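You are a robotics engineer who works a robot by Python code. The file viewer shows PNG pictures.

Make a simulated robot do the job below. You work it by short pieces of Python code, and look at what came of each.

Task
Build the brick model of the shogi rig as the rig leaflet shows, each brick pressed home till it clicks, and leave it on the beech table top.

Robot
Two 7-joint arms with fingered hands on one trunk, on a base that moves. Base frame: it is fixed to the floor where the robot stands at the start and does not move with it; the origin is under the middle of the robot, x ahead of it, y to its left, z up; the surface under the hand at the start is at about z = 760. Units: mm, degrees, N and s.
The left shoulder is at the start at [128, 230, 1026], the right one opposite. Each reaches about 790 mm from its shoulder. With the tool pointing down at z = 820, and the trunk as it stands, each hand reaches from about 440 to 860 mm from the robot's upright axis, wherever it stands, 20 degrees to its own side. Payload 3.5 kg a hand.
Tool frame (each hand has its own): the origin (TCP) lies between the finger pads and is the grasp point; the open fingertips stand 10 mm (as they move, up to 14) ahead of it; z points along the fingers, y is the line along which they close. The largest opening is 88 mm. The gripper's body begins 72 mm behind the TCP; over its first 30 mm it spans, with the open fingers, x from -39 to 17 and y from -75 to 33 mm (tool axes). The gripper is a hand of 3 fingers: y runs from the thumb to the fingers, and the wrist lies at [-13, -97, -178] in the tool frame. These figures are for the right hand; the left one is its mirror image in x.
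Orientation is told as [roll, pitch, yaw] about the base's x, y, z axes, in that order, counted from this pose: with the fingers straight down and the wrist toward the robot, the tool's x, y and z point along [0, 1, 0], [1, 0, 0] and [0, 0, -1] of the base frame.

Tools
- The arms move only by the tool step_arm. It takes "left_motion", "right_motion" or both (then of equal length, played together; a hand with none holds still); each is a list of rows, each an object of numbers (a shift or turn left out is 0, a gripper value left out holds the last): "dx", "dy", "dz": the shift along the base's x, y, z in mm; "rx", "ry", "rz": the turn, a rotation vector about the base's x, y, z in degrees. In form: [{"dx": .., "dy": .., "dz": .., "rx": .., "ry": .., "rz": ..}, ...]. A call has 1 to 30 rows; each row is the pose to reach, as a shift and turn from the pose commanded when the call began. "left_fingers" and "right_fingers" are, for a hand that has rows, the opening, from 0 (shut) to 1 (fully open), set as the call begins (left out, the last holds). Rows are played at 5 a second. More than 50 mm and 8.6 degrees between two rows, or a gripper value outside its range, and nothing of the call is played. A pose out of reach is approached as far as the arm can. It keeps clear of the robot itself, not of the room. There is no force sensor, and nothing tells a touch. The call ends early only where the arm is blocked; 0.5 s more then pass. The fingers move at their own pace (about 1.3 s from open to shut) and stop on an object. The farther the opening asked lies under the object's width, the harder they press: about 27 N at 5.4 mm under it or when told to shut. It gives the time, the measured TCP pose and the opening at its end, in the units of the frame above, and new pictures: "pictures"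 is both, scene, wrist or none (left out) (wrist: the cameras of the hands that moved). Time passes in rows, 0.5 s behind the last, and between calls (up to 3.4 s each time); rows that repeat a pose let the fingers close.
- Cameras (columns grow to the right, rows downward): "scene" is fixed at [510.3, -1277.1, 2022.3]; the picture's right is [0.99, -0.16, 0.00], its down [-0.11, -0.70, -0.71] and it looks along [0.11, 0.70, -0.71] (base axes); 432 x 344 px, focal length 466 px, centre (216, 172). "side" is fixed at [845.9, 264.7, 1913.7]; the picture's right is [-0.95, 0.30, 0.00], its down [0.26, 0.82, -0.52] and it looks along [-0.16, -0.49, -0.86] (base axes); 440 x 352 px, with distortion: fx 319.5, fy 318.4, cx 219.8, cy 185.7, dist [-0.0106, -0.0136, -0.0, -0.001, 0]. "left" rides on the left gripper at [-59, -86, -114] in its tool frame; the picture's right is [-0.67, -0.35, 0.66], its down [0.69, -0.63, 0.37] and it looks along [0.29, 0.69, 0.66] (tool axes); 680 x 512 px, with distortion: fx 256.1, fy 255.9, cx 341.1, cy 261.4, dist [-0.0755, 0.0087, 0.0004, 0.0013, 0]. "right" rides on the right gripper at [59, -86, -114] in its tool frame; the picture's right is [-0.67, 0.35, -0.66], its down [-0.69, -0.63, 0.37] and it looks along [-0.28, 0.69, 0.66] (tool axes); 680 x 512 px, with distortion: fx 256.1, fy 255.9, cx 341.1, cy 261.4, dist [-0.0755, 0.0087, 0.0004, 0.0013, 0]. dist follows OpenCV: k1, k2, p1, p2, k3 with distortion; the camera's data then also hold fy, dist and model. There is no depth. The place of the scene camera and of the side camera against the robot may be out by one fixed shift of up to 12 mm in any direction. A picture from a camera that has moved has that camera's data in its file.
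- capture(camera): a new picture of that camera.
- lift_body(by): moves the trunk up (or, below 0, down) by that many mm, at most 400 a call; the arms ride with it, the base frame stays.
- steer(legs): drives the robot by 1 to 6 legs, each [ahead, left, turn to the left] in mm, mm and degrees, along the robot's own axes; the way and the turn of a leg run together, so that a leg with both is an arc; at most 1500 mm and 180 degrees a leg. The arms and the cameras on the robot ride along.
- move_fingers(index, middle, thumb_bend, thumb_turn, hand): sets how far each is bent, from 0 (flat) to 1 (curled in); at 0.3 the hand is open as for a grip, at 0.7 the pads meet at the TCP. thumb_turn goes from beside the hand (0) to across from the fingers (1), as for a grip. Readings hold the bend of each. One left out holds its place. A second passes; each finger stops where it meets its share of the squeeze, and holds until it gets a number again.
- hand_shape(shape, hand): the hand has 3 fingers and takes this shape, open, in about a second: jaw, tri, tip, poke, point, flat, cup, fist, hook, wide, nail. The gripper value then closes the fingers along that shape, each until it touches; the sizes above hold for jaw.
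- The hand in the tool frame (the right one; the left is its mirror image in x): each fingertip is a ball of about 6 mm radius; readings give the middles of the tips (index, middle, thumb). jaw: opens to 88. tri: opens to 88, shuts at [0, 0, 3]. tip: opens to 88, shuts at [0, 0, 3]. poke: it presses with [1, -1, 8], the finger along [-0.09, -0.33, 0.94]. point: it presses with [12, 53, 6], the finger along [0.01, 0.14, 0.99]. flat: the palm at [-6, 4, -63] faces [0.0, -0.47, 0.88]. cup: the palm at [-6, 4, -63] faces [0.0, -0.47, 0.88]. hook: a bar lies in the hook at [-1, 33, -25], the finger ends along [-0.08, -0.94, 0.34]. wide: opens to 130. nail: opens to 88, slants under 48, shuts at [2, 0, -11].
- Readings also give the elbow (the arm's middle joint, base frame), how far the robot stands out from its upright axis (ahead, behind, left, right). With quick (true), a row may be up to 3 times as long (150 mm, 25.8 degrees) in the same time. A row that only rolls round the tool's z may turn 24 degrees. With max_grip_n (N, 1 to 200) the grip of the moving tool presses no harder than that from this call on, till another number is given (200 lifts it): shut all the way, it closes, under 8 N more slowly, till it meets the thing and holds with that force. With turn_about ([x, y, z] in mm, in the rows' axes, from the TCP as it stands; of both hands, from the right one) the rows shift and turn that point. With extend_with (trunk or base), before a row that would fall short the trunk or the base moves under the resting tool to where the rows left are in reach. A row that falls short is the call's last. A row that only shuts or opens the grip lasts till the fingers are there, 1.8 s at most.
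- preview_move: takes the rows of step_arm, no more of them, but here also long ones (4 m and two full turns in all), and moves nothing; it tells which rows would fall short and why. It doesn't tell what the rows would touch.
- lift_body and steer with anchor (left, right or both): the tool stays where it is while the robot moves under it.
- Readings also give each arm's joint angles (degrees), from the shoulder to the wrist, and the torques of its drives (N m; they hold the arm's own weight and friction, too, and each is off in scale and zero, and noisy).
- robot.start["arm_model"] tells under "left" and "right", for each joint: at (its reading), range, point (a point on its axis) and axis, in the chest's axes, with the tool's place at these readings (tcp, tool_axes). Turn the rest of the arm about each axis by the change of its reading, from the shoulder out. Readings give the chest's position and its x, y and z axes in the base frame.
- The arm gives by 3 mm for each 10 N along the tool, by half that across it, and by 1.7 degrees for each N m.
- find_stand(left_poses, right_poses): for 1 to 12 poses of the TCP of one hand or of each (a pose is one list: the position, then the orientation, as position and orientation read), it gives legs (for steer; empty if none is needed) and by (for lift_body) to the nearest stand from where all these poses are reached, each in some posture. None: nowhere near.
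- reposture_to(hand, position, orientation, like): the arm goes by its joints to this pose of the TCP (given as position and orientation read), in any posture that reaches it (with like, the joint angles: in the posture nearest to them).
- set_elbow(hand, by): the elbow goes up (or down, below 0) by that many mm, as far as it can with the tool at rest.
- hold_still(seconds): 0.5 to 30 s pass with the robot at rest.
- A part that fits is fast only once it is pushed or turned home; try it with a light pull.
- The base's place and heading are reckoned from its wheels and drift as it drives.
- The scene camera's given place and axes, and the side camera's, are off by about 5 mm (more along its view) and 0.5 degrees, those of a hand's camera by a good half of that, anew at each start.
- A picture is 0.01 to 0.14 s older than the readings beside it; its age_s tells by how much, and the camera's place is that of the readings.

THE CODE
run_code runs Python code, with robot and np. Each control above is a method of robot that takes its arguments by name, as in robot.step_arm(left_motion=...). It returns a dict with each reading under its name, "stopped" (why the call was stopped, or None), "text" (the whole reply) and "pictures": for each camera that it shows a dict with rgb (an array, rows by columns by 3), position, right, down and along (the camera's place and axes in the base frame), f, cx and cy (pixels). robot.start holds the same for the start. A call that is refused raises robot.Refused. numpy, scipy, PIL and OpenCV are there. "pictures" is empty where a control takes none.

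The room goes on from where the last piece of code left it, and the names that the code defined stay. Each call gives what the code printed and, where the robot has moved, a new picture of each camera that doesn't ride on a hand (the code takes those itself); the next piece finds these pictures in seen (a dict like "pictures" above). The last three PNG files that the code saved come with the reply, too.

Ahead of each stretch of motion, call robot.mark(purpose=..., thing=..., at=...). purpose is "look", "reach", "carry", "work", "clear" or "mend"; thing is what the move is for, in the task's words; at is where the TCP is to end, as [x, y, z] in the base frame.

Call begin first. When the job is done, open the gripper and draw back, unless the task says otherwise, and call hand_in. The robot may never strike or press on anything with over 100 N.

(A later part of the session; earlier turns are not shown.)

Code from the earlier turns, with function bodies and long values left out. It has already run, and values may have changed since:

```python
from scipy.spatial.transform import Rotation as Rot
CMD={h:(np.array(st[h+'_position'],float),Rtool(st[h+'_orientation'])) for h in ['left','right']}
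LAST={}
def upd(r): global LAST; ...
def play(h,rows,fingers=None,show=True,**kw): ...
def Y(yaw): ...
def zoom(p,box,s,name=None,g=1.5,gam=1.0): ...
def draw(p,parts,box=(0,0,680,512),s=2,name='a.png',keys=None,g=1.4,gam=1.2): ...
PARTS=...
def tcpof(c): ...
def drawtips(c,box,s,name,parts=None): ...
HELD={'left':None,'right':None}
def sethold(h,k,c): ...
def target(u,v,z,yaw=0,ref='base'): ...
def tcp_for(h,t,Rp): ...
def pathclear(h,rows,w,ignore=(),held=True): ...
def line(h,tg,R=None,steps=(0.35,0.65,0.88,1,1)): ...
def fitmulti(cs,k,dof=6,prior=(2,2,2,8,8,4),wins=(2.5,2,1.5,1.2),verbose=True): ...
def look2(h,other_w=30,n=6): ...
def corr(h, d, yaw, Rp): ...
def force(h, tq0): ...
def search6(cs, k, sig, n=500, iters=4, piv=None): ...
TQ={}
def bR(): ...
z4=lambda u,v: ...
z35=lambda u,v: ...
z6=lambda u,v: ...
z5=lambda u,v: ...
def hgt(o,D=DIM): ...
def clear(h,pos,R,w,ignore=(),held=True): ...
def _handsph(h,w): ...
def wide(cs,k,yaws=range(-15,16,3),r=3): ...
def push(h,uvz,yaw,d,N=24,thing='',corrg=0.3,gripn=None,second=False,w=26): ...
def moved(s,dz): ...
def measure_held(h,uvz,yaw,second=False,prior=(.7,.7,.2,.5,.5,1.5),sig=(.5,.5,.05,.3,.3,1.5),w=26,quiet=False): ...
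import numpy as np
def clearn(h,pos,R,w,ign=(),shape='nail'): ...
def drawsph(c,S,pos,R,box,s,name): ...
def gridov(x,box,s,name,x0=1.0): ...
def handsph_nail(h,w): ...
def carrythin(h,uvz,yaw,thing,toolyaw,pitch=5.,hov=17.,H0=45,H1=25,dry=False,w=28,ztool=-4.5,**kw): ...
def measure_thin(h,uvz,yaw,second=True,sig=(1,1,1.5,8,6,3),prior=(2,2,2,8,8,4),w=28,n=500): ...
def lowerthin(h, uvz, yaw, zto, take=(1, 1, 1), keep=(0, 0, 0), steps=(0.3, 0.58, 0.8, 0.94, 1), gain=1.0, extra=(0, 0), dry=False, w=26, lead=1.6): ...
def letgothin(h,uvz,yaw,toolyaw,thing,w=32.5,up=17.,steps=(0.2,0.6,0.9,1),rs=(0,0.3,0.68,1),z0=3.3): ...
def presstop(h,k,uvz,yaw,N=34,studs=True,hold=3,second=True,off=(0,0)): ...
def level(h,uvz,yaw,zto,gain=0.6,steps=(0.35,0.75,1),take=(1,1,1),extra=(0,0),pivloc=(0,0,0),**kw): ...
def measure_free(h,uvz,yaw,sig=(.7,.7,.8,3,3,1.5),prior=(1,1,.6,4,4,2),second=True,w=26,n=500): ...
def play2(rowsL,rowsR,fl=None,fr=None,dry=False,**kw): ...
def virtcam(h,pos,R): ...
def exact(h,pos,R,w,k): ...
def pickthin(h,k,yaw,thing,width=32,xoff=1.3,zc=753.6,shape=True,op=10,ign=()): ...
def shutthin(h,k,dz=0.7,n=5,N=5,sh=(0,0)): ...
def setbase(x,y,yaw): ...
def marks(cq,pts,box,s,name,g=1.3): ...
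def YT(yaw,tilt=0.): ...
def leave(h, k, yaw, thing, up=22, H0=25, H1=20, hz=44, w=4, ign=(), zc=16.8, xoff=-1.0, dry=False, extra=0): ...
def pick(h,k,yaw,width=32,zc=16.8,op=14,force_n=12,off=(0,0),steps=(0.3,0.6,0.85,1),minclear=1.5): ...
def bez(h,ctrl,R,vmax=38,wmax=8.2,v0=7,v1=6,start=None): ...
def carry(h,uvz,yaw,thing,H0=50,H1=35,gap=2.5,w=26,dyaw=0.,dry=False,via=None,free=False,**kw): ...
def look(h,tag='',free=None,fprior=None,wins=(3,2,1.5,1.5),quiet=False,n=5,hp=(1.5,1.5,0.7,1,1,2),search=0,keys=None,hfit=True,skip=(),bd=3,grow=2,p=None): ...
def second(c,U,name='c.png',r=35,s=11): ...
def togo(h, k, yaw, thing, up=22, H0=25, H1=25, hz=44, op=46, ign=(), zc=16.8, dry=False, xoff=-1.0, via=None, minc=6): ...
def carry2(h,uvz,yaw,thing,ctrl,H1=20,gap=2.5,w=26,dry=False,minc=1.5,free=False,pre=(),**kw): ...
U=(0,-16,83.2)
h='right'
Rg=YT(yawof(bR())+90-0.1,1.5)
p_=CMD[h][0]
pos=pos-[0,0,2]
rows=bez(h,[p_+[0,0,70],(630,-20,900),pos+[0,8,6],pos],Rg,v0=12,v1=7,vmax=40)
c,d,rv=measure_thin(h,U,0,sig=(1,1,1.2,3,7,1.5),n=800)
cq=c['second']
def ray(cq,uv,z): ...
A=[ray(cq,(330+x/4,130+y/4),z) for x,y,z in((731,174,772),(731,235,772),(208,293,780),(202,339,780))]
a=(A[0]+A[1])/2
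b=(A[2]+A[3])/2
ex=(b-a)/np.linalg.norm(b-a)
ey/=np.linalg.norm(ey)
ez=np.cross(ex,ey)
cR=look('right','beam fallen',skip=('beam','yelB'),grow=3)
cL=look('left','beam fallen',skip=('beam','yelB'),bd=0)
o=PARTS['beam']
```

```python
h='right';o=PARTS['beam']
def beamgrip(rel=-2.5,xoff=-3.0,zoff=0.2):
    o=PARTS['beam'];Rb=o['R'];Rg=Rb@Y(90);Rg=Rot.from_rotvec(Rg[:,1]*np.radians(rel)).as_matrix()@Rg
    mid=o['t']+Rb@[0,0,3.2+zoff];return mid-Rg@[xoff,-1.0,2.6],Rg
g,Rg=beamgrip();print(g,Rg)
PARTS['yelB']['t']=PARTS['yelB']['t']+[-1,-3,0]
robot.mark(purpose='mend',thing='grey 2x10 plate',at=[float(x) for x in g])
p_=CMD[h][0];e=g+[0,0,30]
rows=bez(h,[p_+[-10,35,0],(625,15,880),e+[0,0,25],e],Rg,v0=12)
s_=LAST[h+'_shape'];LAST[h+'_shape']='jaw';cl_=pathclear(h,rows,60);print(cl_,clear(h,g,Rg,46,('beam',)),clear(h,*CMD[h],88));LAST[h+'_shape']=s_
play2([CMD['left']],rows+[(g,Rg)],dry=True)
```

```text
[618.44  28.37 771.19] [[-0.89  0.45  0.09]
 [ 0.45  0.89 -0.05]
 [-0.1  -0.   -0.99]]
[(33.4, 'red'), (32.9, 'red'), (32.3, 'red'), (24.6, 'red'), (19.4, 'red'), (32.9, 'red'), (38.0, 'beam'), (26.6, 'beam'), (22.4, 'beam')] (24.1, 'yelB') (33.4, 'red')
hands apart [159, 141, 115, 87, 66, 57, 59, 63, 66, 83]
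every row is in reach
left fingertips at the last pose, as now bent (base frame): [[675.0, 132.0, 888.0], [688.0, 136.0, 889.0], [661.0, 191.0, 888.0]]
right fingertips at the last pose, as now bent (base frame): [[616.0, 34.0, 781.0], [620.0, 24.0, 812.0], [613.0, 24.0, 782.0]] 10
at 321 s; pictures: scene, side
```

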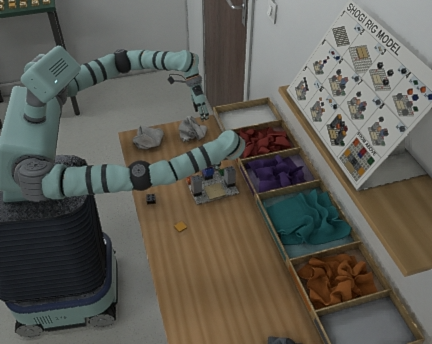

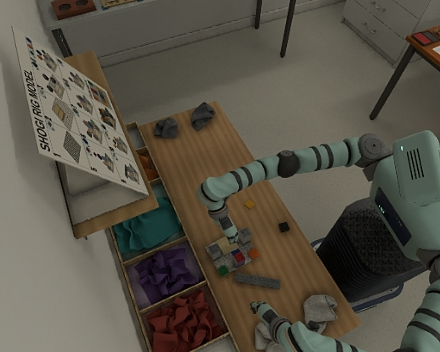

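```python
upd(robot.hand_shape(shape='jaw',hand=h))
play(h,rows,fingers=44/88,max_grip_n=200)
PARTS['beam']['on']='hand'
def lookbeam(tag,w=44):
    c=look(h,tag,skip=('beam','yelB'),grow=3);q=look2(h,w);return c,q
c,q=lookbeam('over fallen beam')
print(c['fit'],c['sd'] if 'sd' in c else '')
draw(c,PARTS,(100,100,500,500),2,'a.png');draw(q,PARTS,(330,100,630,330),3,'b.png')
```

```text
right t 323.8 at [619.5  27.7 800.4] [-5.9, 0.3, 63.3] err [ 1.06 -0.67 -0.79] [-0.17  0.19 -0.05] w 43.5
vision tcp [619.52  27.92 799.67] [-6.02  0.22 63.3 ] -read [ 0.02  0.22 -0.73] [ 0.02 -0.14  0.01] -cmd [ 1.09 -0.45 -1.52] sd [0.9  0.9  0.21 0.07 0.08 0.15]
 base [ 675.64 -104.46  761.  ] [ 0.    0.   11.52] moved [ 0.99 -0.7   0.  ] (128, 0.33)
{'base': (128, 0.33), 'red': (83, 0.33), 'green': (30, 0.29), 'g2': (3, 0.33), 'g4': (13, 0.25), 'g5': (4, 0.29), 'k2': (67, 0.33), 'blue2': (59, 0.45), 'blue3': (57, 0.33), 'orange': (95, 0.35)} [0.9  0.9  0.21 0.07 0.08 0.15]
at 324 s; pictures: scene, side, a.png, b.png
```

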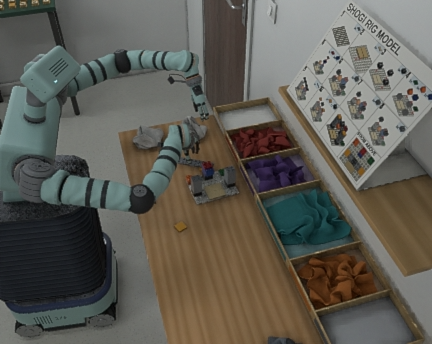

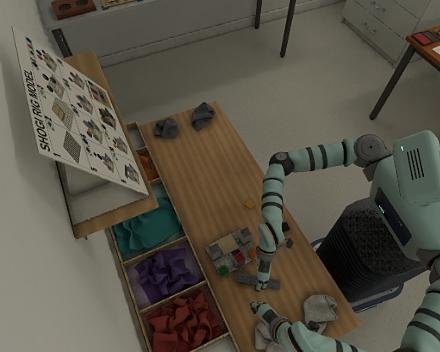

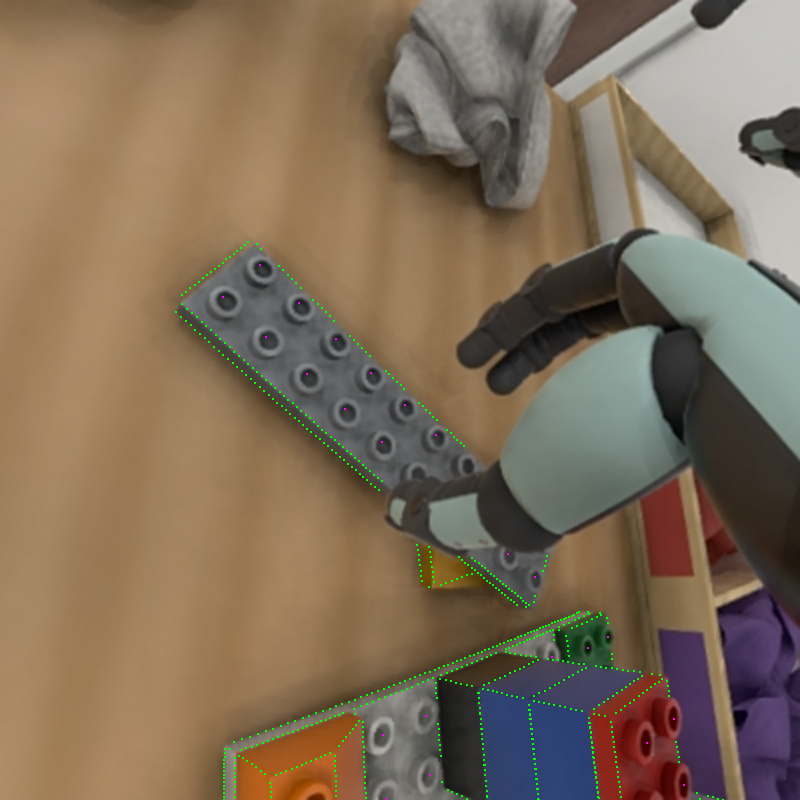

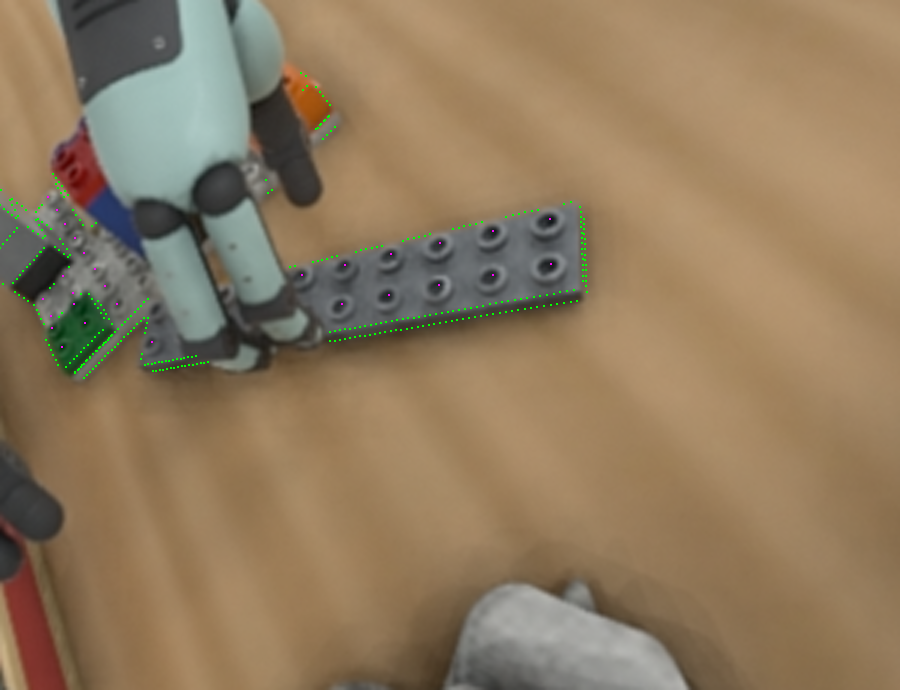

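```python
setbase(674.7,-103.8,11.62)
def lookbeam(tag,w=44,prior=(1,1,.7,1,.7,1)):
    c=look(h,tag,skip=('beam','yelB'),grow=3,bd=0);q=look2(h,w)
    fitmulti([c,q],'beam',prior=prior,wins=(3,2,1.5,1.2));o=PARTS['beam'];pos,R=tcpof(c)
    print(o['t'],Rot.from_matrix(o['R']).as_euler('xyz',degrees=True))
    print('tips in beam frame',[(o['R'].T@(pos+R@np.array(t_)-o['t'])).round(1) for t_ in LAST[h+'_fingertips']]);return c,q
c,q=lookbeam('over fallen beam')
g,Rg=beamgrip(zoff=0.3);e=tcpof(c)[0]-CMD[h][0];print(g,e)
TQ[h]=np.array(LAST[h+'_joint torques'])
play(h,line(h,g-e*[0.5,0.5,0.1],Rg,steps=(0.3,0.6,0.85,0.97,1)));print(force(h,TQ[h]))
c,q=lookbeam('at fallen beam')
drawtips(c,(260,230,410,380),6,'a.png');draw(q,PARTS,(370,160,470,260),8,'b.png')
```

```text
vision tcp [618.4   28.48 799.67] [-6.    0.23 63.39] -read [-1.1   0.78 -0.73] [ 0.02 -0.11  0.09] -cmd [-0.03  0.11 -1.53] sd [0.22 0.22 0.21 0.07 0.08 0.05]
 multi beam [(225, 0.22), (122, 0.29)] sd [0.09 0.09 0.12 0.33 0.21 0.08]
[621.07  25.97 765.33] [  0.19  -3.52 -26.61]
tips in beam frame [array([-6.2, 28.8, 31.9]), array([ 8.3, 30.2, 31.6]), array([ -0.7, -26.9,  31.8])]
[618.4  28.4 771.1] [-0.03  0.11 -1.53]
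right t 325.2 at [618.5  27.1 771.7] [-5.6, 0.0, 63.4] err [ 0.08 -1.24  0.45] [ 0.02  0.46 -0.  ] w 43.5
[ 1.52  1.44 -0.  ]
vision tcp [618.23  27.12 771.05] [-5.64 -0.17 63.37] -read [-0.27  0.02 -0.65] [ 0.13 -0.11 -0.03] -cmd [-0.18 -1.22 -0.2 ] sd [0.18 0.2  0.21 0.07 0.08 0.05]
 multi beam [(224, 0.25), (132, 0.33)] sd [0.08 0.09 0.1  0.27 0.17 0.08]
[621.13  25.93 765.41] [  0.23  -3.41 -26.64]
tips in beam frame [array([-7.6, 27.4,  3.4]), array([ 6.9, 28.8,  3.1]), array([ -2.1, -28.2,   3. ])]
at 325 s; pictures: scene, side, a.png, b.png
```

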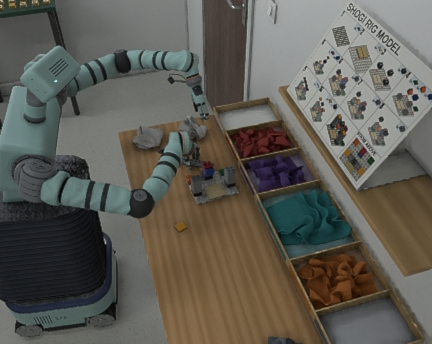

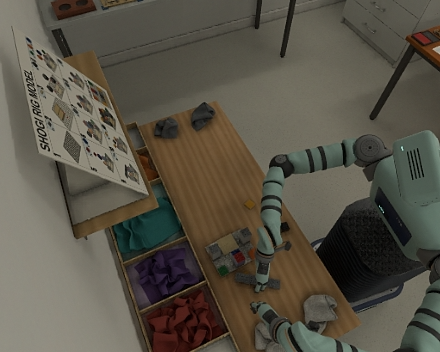

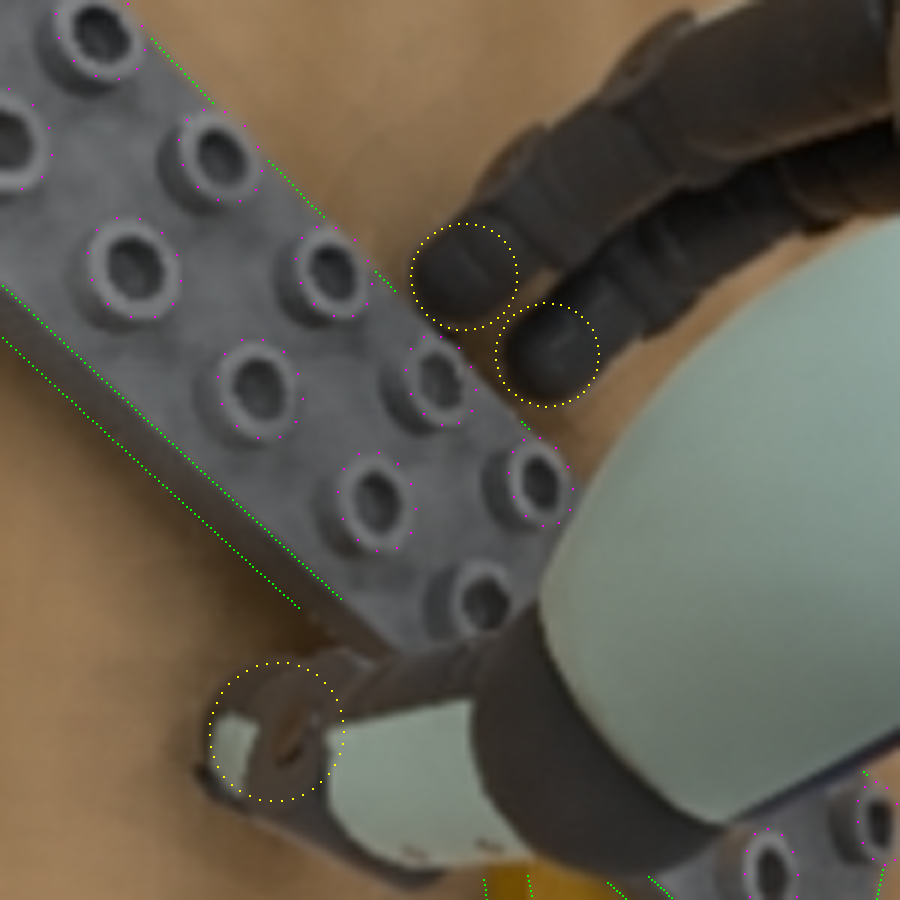

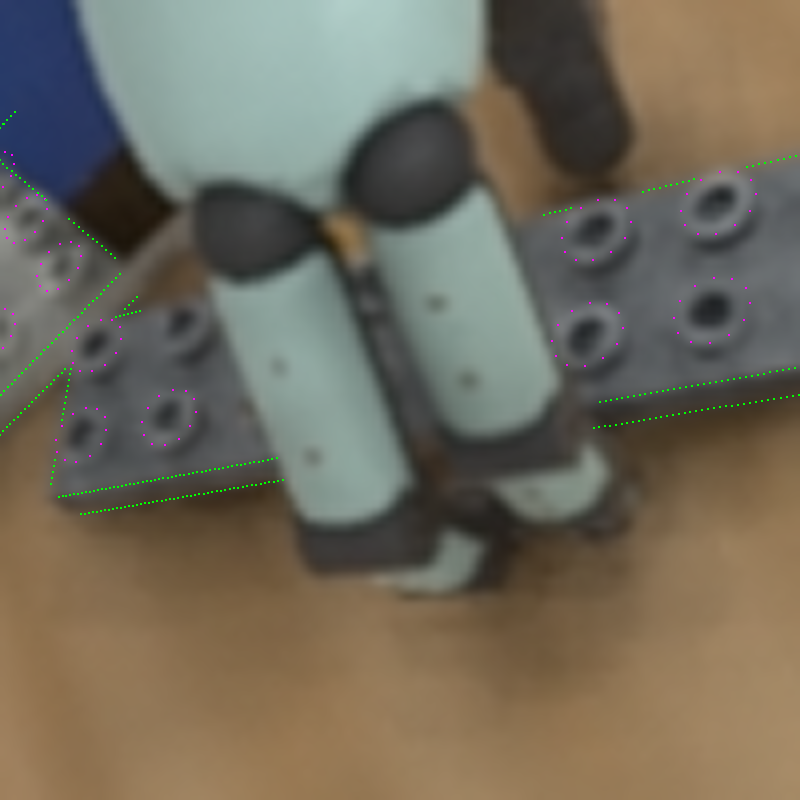

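```python
p_,R=CMD[h]
play(h,[(p_-[0,0,0.5],R)]*5,fingers=0,max_grip_n=9);print(force(h,TQ[h]),LAST['right_fingertips'])
c,q=lookbeam('beam in jaw',27,prior=(1.5,1.5,1,3,1.5,2));sethold(h,'beam',c)
drawtips(c,(260,230,410,380),6,'a.png')
```

```text
right t 327.1 at [618.   27.5 771.5] [-5.6, -0.1, 63.4] err [-0.42 -0.84  0.75] [0.11 0.42 0.  ] w 24.4
[0.89 1.46 3.34] [[5.3, 17.8, 4.4], [-9.2, 19.7, 4.1], [-0.8, -20.8, 2.9]]
vision tcp [617.83  27.49 770.82] [-5.65 -0.27 63.38] -read [-0.17 -0.01 -0.68] [ 0.13 -0.12 -0.02] -cmd [-0.59 -0.85  0.07] sd [0.18 0.2  0.21 0.07 0.08 0.05]
 multi beam [(226, 0.28), (125, 0.28)] sd [0.08 0.09 0.1  0.31 0.18 0.08]
[619.9   24.73 765.49] [ -0.58  -3.34 -26.47]
tips in beam frame [array([-7.8, 19.4,  1.2]), array([ 6.6, 21.2,  2.1]), array([ -1.9, -19.3,   2.3])]
in hand beam [-2.55 -1.57  5.6 ] rot [ -0.83   2.31 -89.84]
at 327 s; pictures: scene, side, a.png
```

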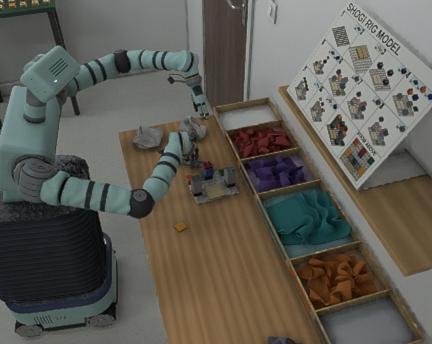

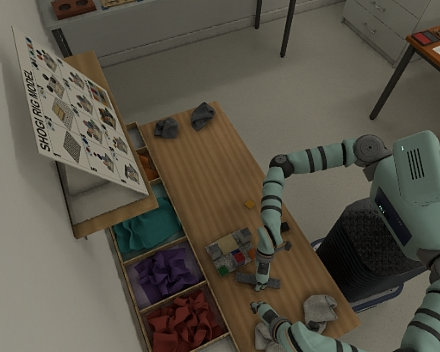

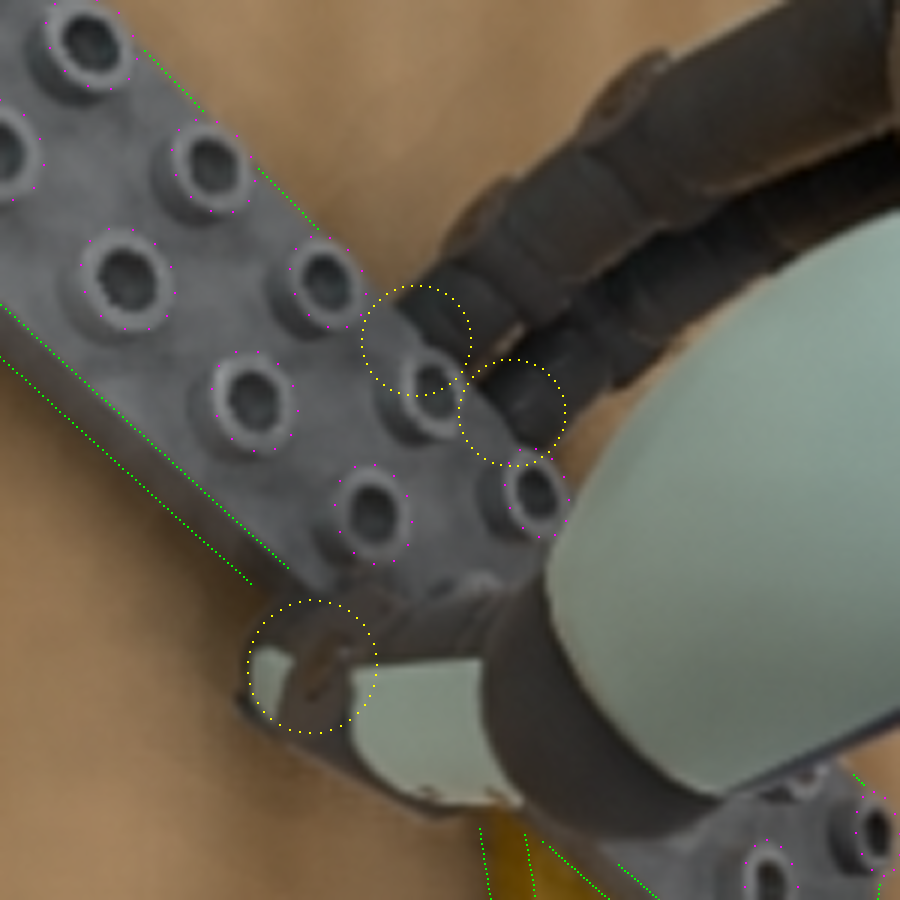

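```python
p_,R=CMD[h]
robot.mark(purpose='carry',thing='grey 2x10 plate',at=[float(x) for x in target(*U)[0]+[0,0,5.6]])
play(h,[(p_+[0,0,z],R) for z in (4,12,21,27)]);print(LAST['right_fingertips'])
def measure_beam(tag,w=26,sig=(.6,.6,.8,2,2,1),prior=(1.5,1.5,1.5,4,4,2),bd=0):
    c=look(h,tag,skip=('yelB',),hfit=False,bd=bd);q=look2(h,w)
    search6([c,q],'beam',sig,n=400,iters=3);fitmulti([c,q],'beam',prior=prior,wins=(2,1.5,1.2));sethold(h,'beam',c)
    o=PARTS['beam'];tt,Rp=target(*U);B=bR();d=B.T@(o['t']-tt);rv=B.T@Rot.from_matrix(o['R']@Rp.T).as_rotvec(degrees=True)
    ends=[B.T@(o['t']+o['R']@[s*64,0,0]-tt)-[s*64,0,0] for s in(-1,1)]
    print('REL',d,rv,'near',ends[0],'far',ends[1]);c['second']=q;return c,d,rv
c,d,rv=measure_beam('beam lifted')
draw(c,PARTS,(100,100,500,500),2,'a.png')
```

```text
right t 328.3 at [617.4  27.6 798.4] [-5.6, 0.0, 63.4] err [-1.02 -0.74  0.65] [ 0.02  0.46 -0.  ] w 24.5
[[5.3, 17.8, 4.4], [-9.1, 17.8, 4.6], [-0.8, -20.8, 2.9]]
vision tcp [617.31  27.31 797.71] [-5.73 -0.13 63.39] -read [-0.09 -0.29 -0.69] [ 0.06 -0.17 -0.01] -cmd [-1.11 -1.04 -0.05] sd [0.21 0.22 0.21 0.07 0.08 0.05]
 multi beam [(223, 0.32), (136, 0.37)] sd [0.08 0.08 0.09 0.32 0.18 0.07]
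in hand beam [-2.75 -1.71  5.77] rot [ -0.81   3.22 -89.76]
REL [-28.26 152.6  -51.96] [ -1.51  -2.19 -38.01] near [-14.64 191.96 -54.77] far [-41.88 113.23 -49.15]
at 328 s; pictures: scene, side, a.png
```

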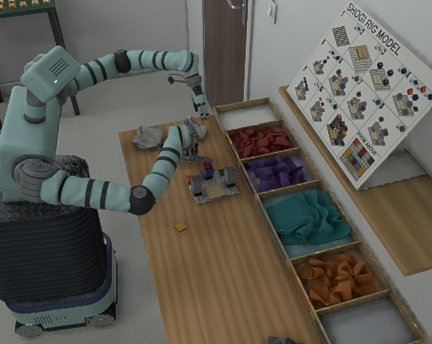

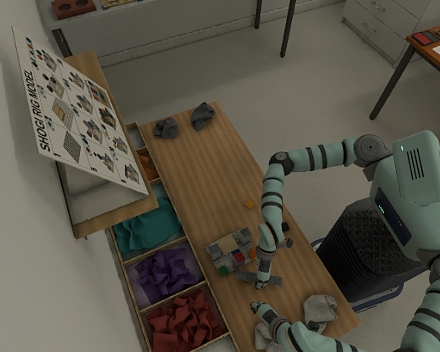

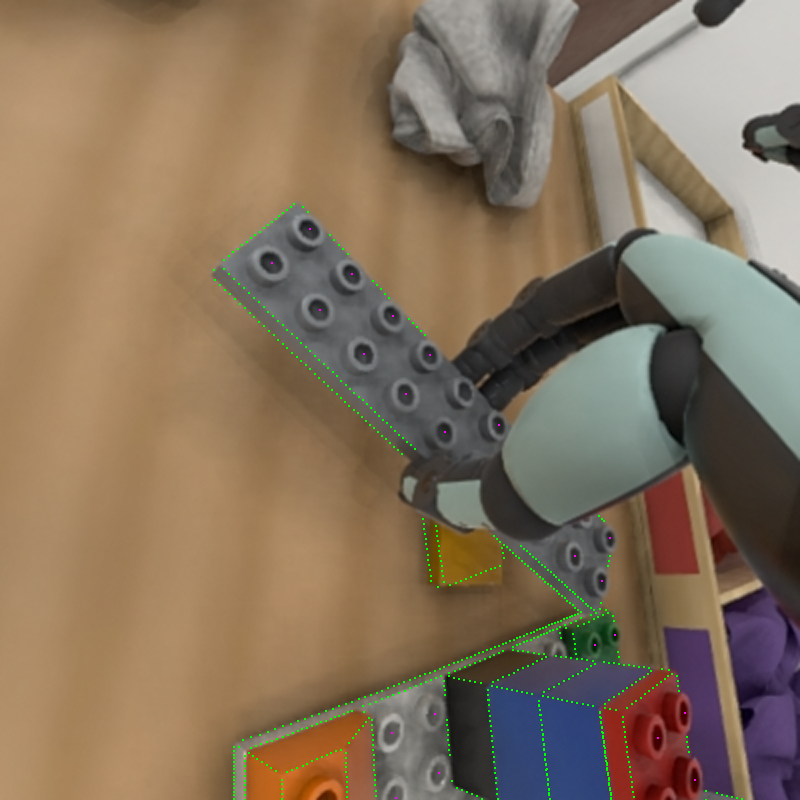

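```python
tt,Rp=target(*U);pos,R=tcp_for(h,tt+[0,0,4.4+5],Rp);p_=CMD[h][0];pos=pos-[1.2,-0.8,0]
rows=bez(h,[p_+[-3,3,80],(625,0,890),pos+[-4,12,24],pos+[0,0,3]],R,v0=12,v1=7,vmax=34)+[(pos,R)]
cl_=pathclear(h,rows,26);print(cl_);play2([CMD['left']],rows,dry=True)
if min(x[0] for x in cl_)>4:
    play(h,rows);print(LAST['right_fingertips'],LAST['right_joint angles'])
    c,d,rv=measure_beam('beam hover',bd=3)
    draw(c,PARTS,(100,100,500,500),2,'a.png');draw(c['second'],PARTS,(240,30,420,210),5,'b.png')
```

```text
[(18.4, 'blue3'), (22.3, 'red'), (26.9, 'red'), (34.7, 'red'), (34.5, 'red'), (24.7, 'g5'), (18.4, 'g6'), (12.5, 'g6'), (8.0, 'g6'), (5.0, 'g6')]
hands apart [69, 65, 66, 84, 111, 140, 162, 176, 181, 182]
every row is in reach
left fingertips at the last pose, as now bent (base frame): [[675.0, 132.0, 888.0], [688.0, 136.0, 889.0], [661.0, 191.0, 888.0]]
right fingertips at the last pose, as now bent (base frame): [[665.0, -101.0, 855.0], [679.0, -98.0, 856.0], [678.0, -138.0, 856.0]] 10
right t 331.5 at [ 673.2 -117.2  859.2] [-3.2, -0.7, 101.3] err [-0.19  0.48 -0.03] [-0.12 -0.01 -0.08] w 25.8
[[6.0, 16.9, 2.6], [-9.1, 17.8, 4.6], [-0.6, -22.0, 1.7]] [95.4, 39.2, -46.4, 48.4, 139.3, -107.9, -38.9]
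vision tcp [ 672.33 -116.19  859.42] [ -3.19  -0.75 101.25] -read [-0.87  1.01  0.22] [ 0.05  0.02 -0.05] -cmd [-1.06  1.49  0.19] sd [0.48 0.43 0.19 0.06 0.06 0.12]
 base [ 674.86 -103.48  761.  ] [ 0.    0.   11.73] moved [0.16 0.32 0.  ] (178, 0.33)
 multi beam [(210, 0.24), (88, 0.33)] sd [0.08 0.12 0.11 0.37 0.13 0.08]
in hand beam [-2.81 -1.92  5.71] rot [ -0.28   5.06 -87.08]
REL [-1.94  2.2   9.65] [0.27 1.85 2.45] near [-1.85 -0.54 11.7 ] far [-2.03  4.94  7.59]
at 332 s; pictures: scene, side, a.png, b.png
```

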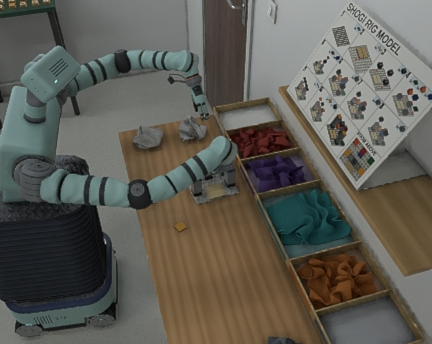

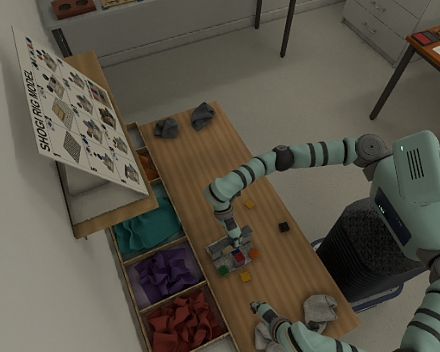

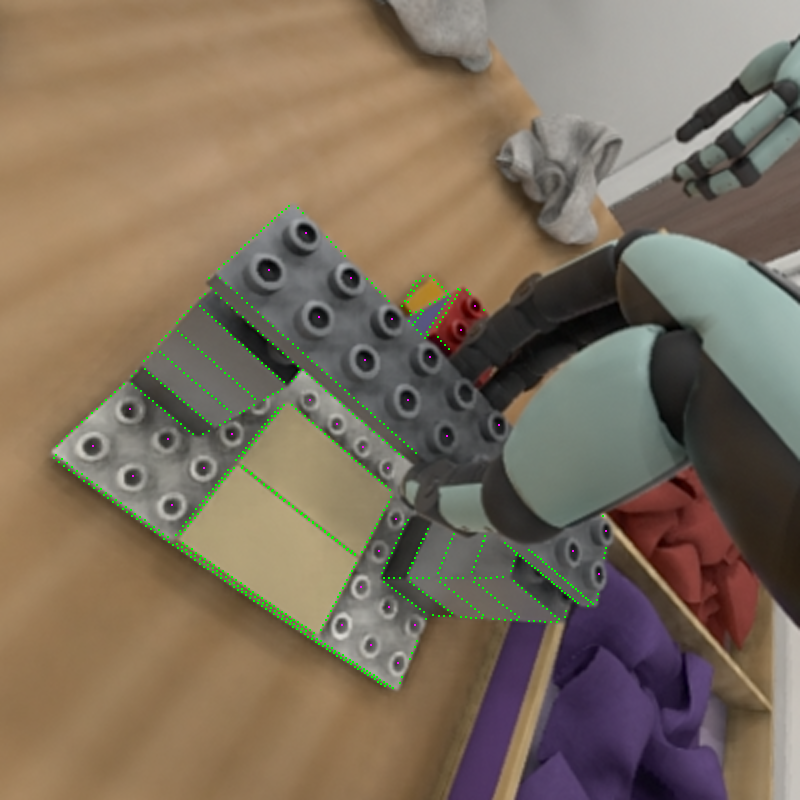

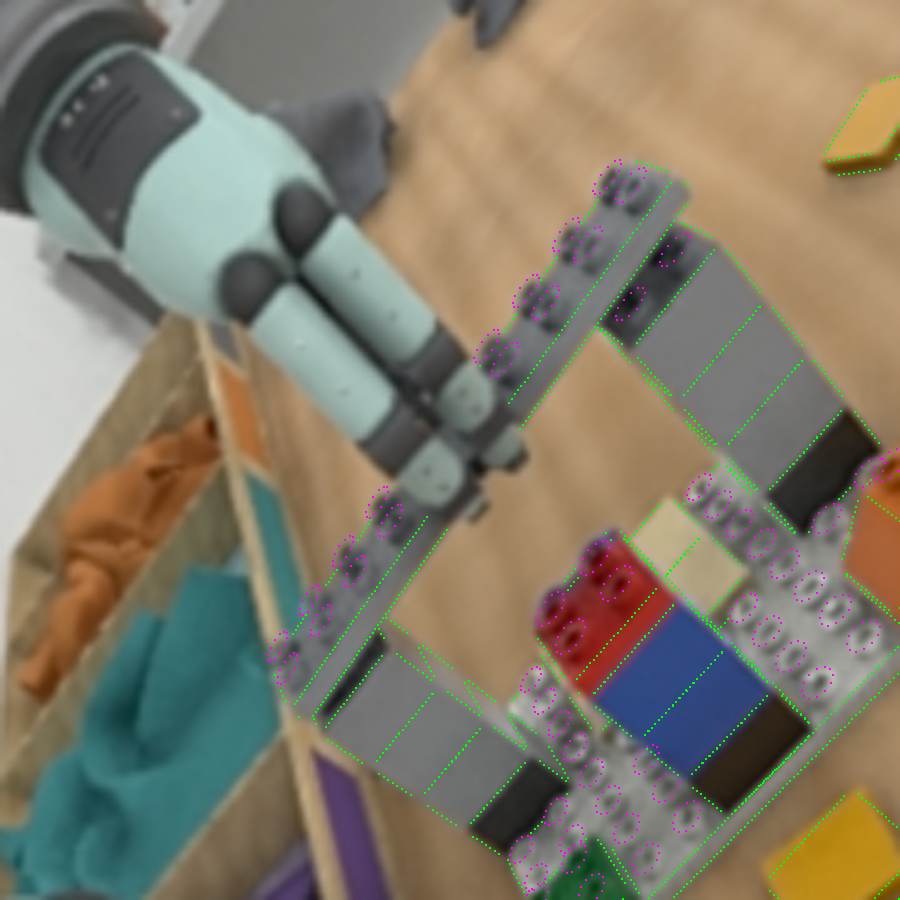

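```python
level(h,U,0,5.6,gain=0.7,take=(0,1,1),steps=(0.35,0.7,0.92,1))
c,d,rv=measure_beam('beam hover',bd=3,sig=(.4,.4,.4,1,1,1))
print(LAST['right_fingertips'])
draw(c,PARTS,(120,170,420,470),3,'a.png')
```

```text
turn [ 0.38 -1.81 -2.45] shift [ 1.56 -1.15 -4.15] every row is in reach
right t 332.5 at [ 674.9 -118.7  853.3] [-5.0, -1.0, 98.9] err [-0.05  0.13 -1.78] [ 0.12  0.08 -0.06] w 25.9
vision tcp [ 673.4  -119.14  855.27] [-5.   -0.96 98.99] -read [-1.5  -0.44  1.97] [-0.04 -0.01  0.09] -cmd [-1.55 -0.3   0.19] sd [0.48 0.41 0.19 0.06 0.06 0.12]
 base [ 674.7  -103.97  761.  ] [ 0.    0.   11.54] moved [-0.15 -0.49  0.  ] (172, 0.32)
 multi beam [(210, 0.29), (91, 0.34)] sd [0.07 0.12 0.11 0.36 0.11 0.09]
in hand beam [-2.53 -1.84  5.58] rot [ -0.34   5.01 -88.75]
REL [-1.39 -0.48  5.7 ] [ 0.51 -0.02 -1.31] near [-1.37  0.98  5.68] far [-1.4  -1.95  5.71]
[[4.6, 17.8, 2.4], [-9.1, 17.8, 4.6], [-0.1, -22.7, 2.7]]
at 333 s; pictures: scene, side, a.png
```

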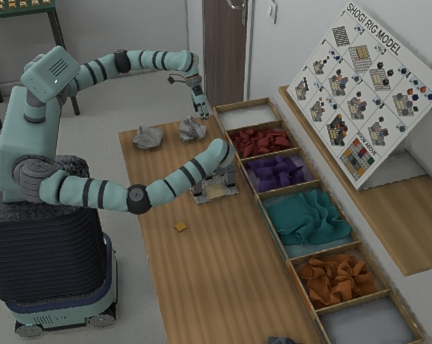

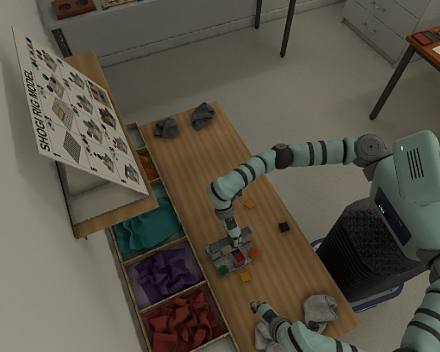

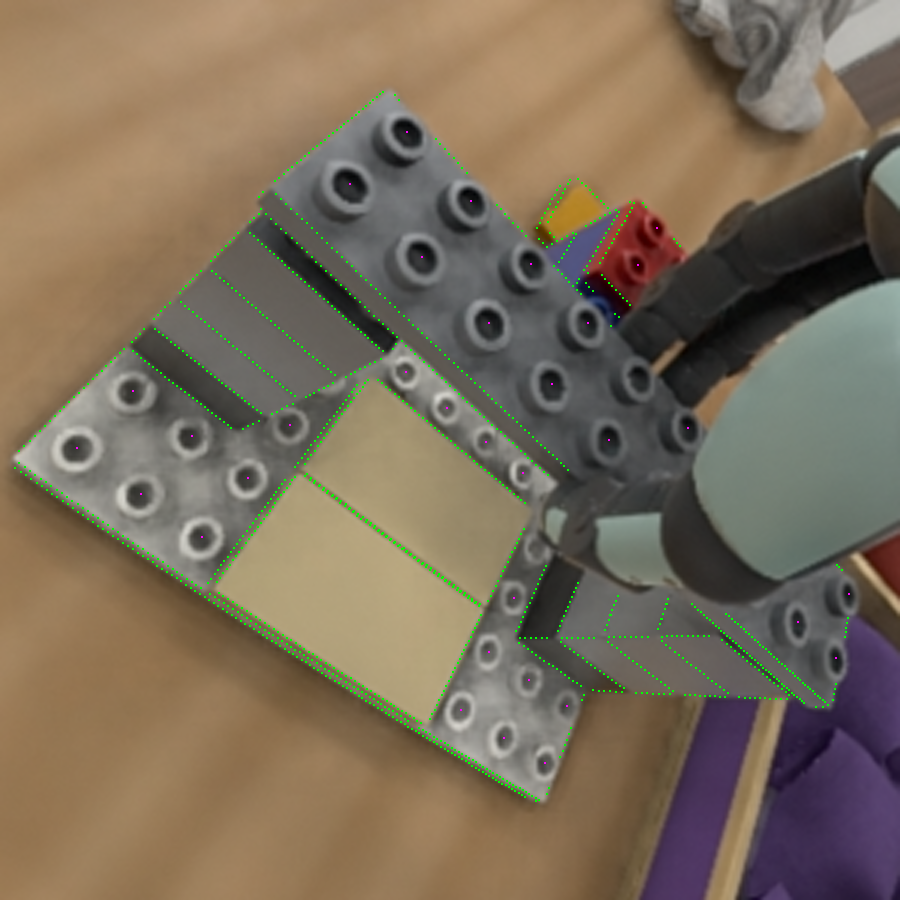

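```python
TQ[h]=np.array(LAST[h+'_joint torques'])
p_,R=CMD[h];tg,Rn=corr(h,[d[0]*0.85,d[1]*0.6,0],rv[2],bR())
play(h,[(tg-[0,0,z],Rn) for z in (0.2,0.8,1.8,2.7)]);print(force(h,TQ[h]))
c,d,rv=measure_beam('beam on studs',bd=3,sig=(.4,.4,.4,1,1,1))
print(LAST['right_fingertips'])
draw(c,PARTS,(120,170,420,470),3,'a.png')
```

```text
right t 333.7 at [ 676.5 -117.4  853. ] [-4.8, -0.9, 100.1] err [0.48 0.99 0.62] [-0.02  0.26 -0.16] w 26.4
[-1.31 -0.47  2.74]
vision tcp [ 675.81 -118.09  853.34] [ -4.89  -0.9  100.18] -read [-0.69 -0.69  0.34] [ 0.01 -0.09  0.08] -cmd [-0.21  0.3   0.97] sd [0.48 0.42 0.19 0.06 0.06 0.12]
 base [ 674.71 -103.44  761.  ] [ 0.   0.  11.7] moved [0.01 0.54 0.  ] (179, 0.27)
 multi beam [(196, 0.26), (85, 0.39)] sd [0.07 0.12 0.11 0.35 0.11 0.1 ]
in hand beam [-1.65 -2.15  5.12] rot [ -0.59   4.83 -91.92]
REL [ 0.14 -0.69  4.15] [ 0.47 -0.04 -3.43] near [0.25 3.14 4.12] far [ 0.02 -4.53  4.17]
[[4.6, 17.8, 2.4], [-8.7, 17.6, 2.5], [2.7, -22.2, 2.9]]
at 334 s; pictures: scene, side, a.png
```

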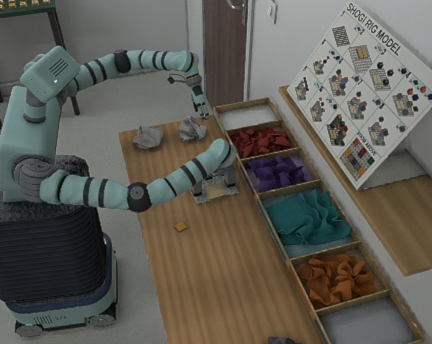

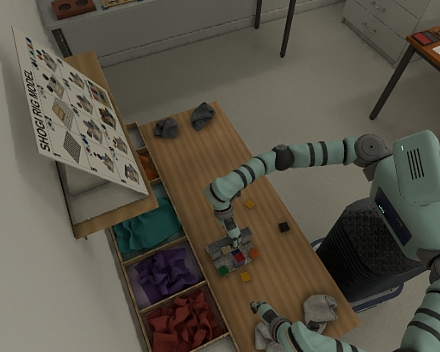

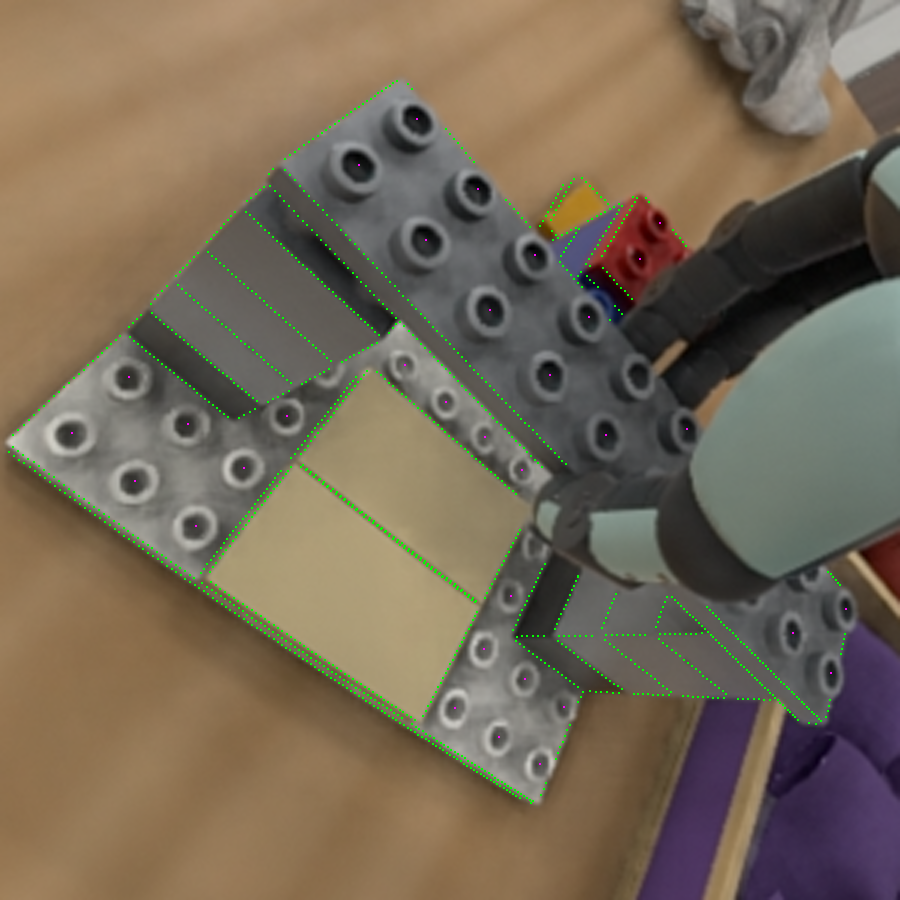

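```python
p_,R=CMD[h];tg,Rn=corr(h,[0,-0.4,0],-2.2,bR());q_=Rot.from_matrix(Rn@R.T).as_rotvec()
play(h,[(p_+(tg-p_)*s+[0,0,z],Rot.from_rotvec(q_*s).as_matrix()@R) for s,z in ((0.1,1.3),(0.6,1.9),(1,1.9))]);print(force(h,TQ[h]))
c,d,rv=measure_beam('beam hover',bd=3,sig=(.5,.5,.4,1,1,1.5))
print(LAST['right_fingertips'])
draw(c,PARTS,(120,170,420,470),3,'a.png')
```

```text
right t 334.6 at [ 675.4 -118.9  853.1] [-4.9, -0.8, 102.4] err [-0.48 -0.81 -1.18] [-0.11  0.14 -0.07] w 26.5
[ 0.22 -0.12 -0.36]
vision tcp [ 675.49 -117.81  854.24] [ -4.95  -0.85 102.36] -read [0.09 1.09 1.14] [ 0.06 -0.04 -0.04] -cmd [-0.39  0.28 -0.04] sd [0.48 0.43 0.18 0.06 0.06 0.12]
 base [ 674.73 -103.71  761.  ] [ 0.    0.   11.65] moved [ 0.02 -0.27  0.  ] (177, 0.26)
 multi beam [(226, 0.28), (86, 0.38)] sd [0.08 0.12 0.11 0.36 0.12 0.09]
in hand beam [-1.95 -1.94  5.52] rot [ -0.02   4.39 -91.07]
REL [0.33 0.2  4.67] [ 0.92 -0.55 -0.36] near [0.34 0.61 4.06] far [ 0.33 -0.2   5.28]
[[4.6, 17.8, 2.4], [-8.7, 17.6, 2.5], [0.8, -22.3, 3.7]]
at 335 s; pictures: scene, side, a.png
```

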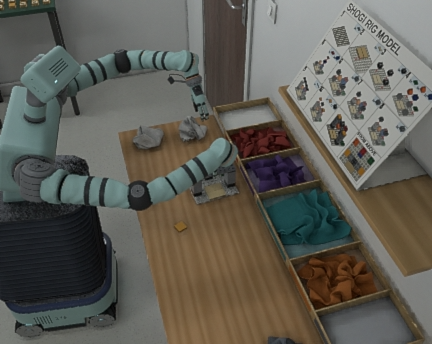

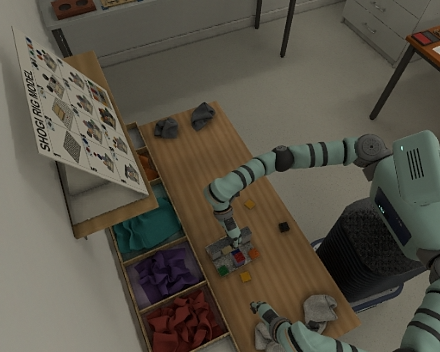

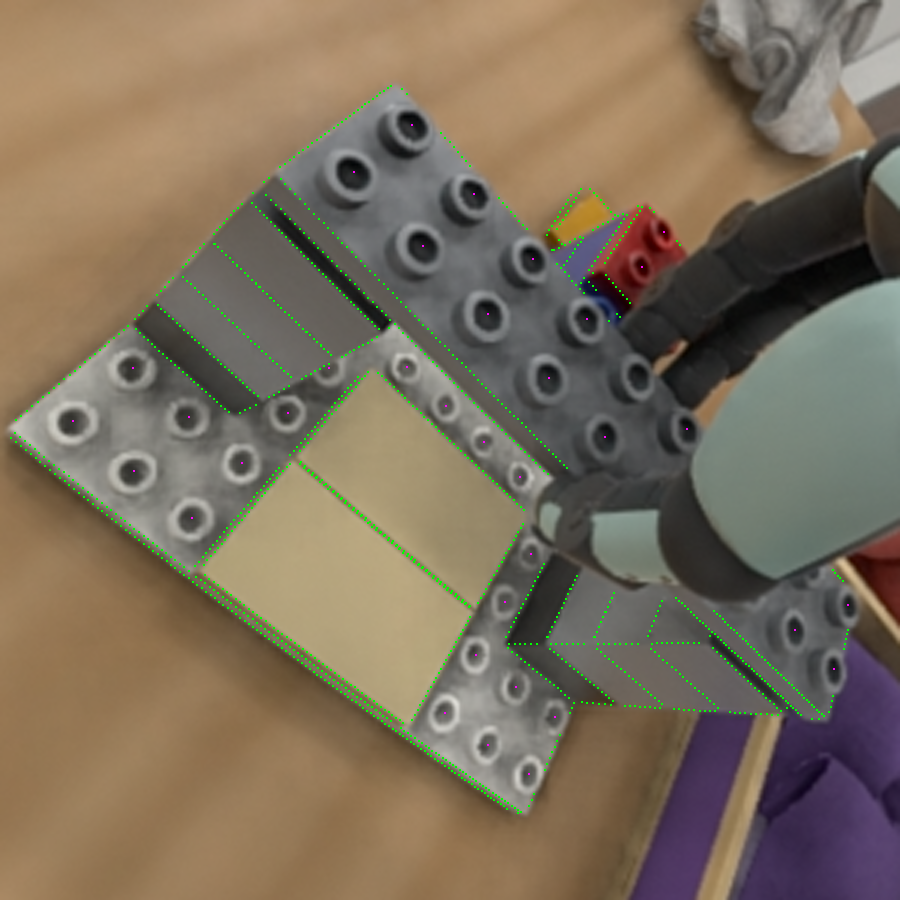

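```python
p_,R=CMD[h];tg,Rn=corr(h,[0.25,0.25,0],-0.2,bR())
play(h,[(tg-[0,0,z],Rn) for z in (0.6,1.6,2.6,3.2)]);print(force(h,TQ[h]))
c,d,rv=measure_beam('beam in studs',bd=3,sig=(.5,.5,.4,1,1,1.))
print(LAST['right_fingertips'])
draw(c,PARTS,(120,170,420,470),3,'a.png')
```

```text
right t 335.6 at [ 675.1 -119.6  852.7] [-4.9, -0.7, 102.9] err [-0.58 -1.21  1.62] [-0.2   0.12  0.23] w 26.5
[0.01 0.24 2.73]
vision tcp [ 675.13 -118.26  852.71] [ -4.88  -0.82 102.85] -read [0.03 1.34 0.01] [ 0.12  0.04 -0.05] -cmd [-0.55  0.14  1.63] sd [0.48 0.45 0.21 0.08 0.06 0.12]
 base [ 674.97 -103.92  761.  ] [ 0.    0.   11.62] moved [ 0.24 -0.21  0.  ] (172, 0.27)
 multi beam [(219, 0.32), (86, 0.41)] sd [0.08 0.12 0.11 0.35 0.12 0.09]
in hand beam [-2.22 -1.91  5.11] rot [ -0.17   4.79 -91.26]
REL [-0.05  0.14  3.58] [ 0.76 -0.08 -0.03] near [-0.05  0.17  3.49] far [-0.05  0.11  3.67]
[[4.6, 17.8, 2.4], [-8.7, 17.6, 2.5], [0.8, -22.3, 3.7]]
at 336 s; pictures: scene, side, a.png
```

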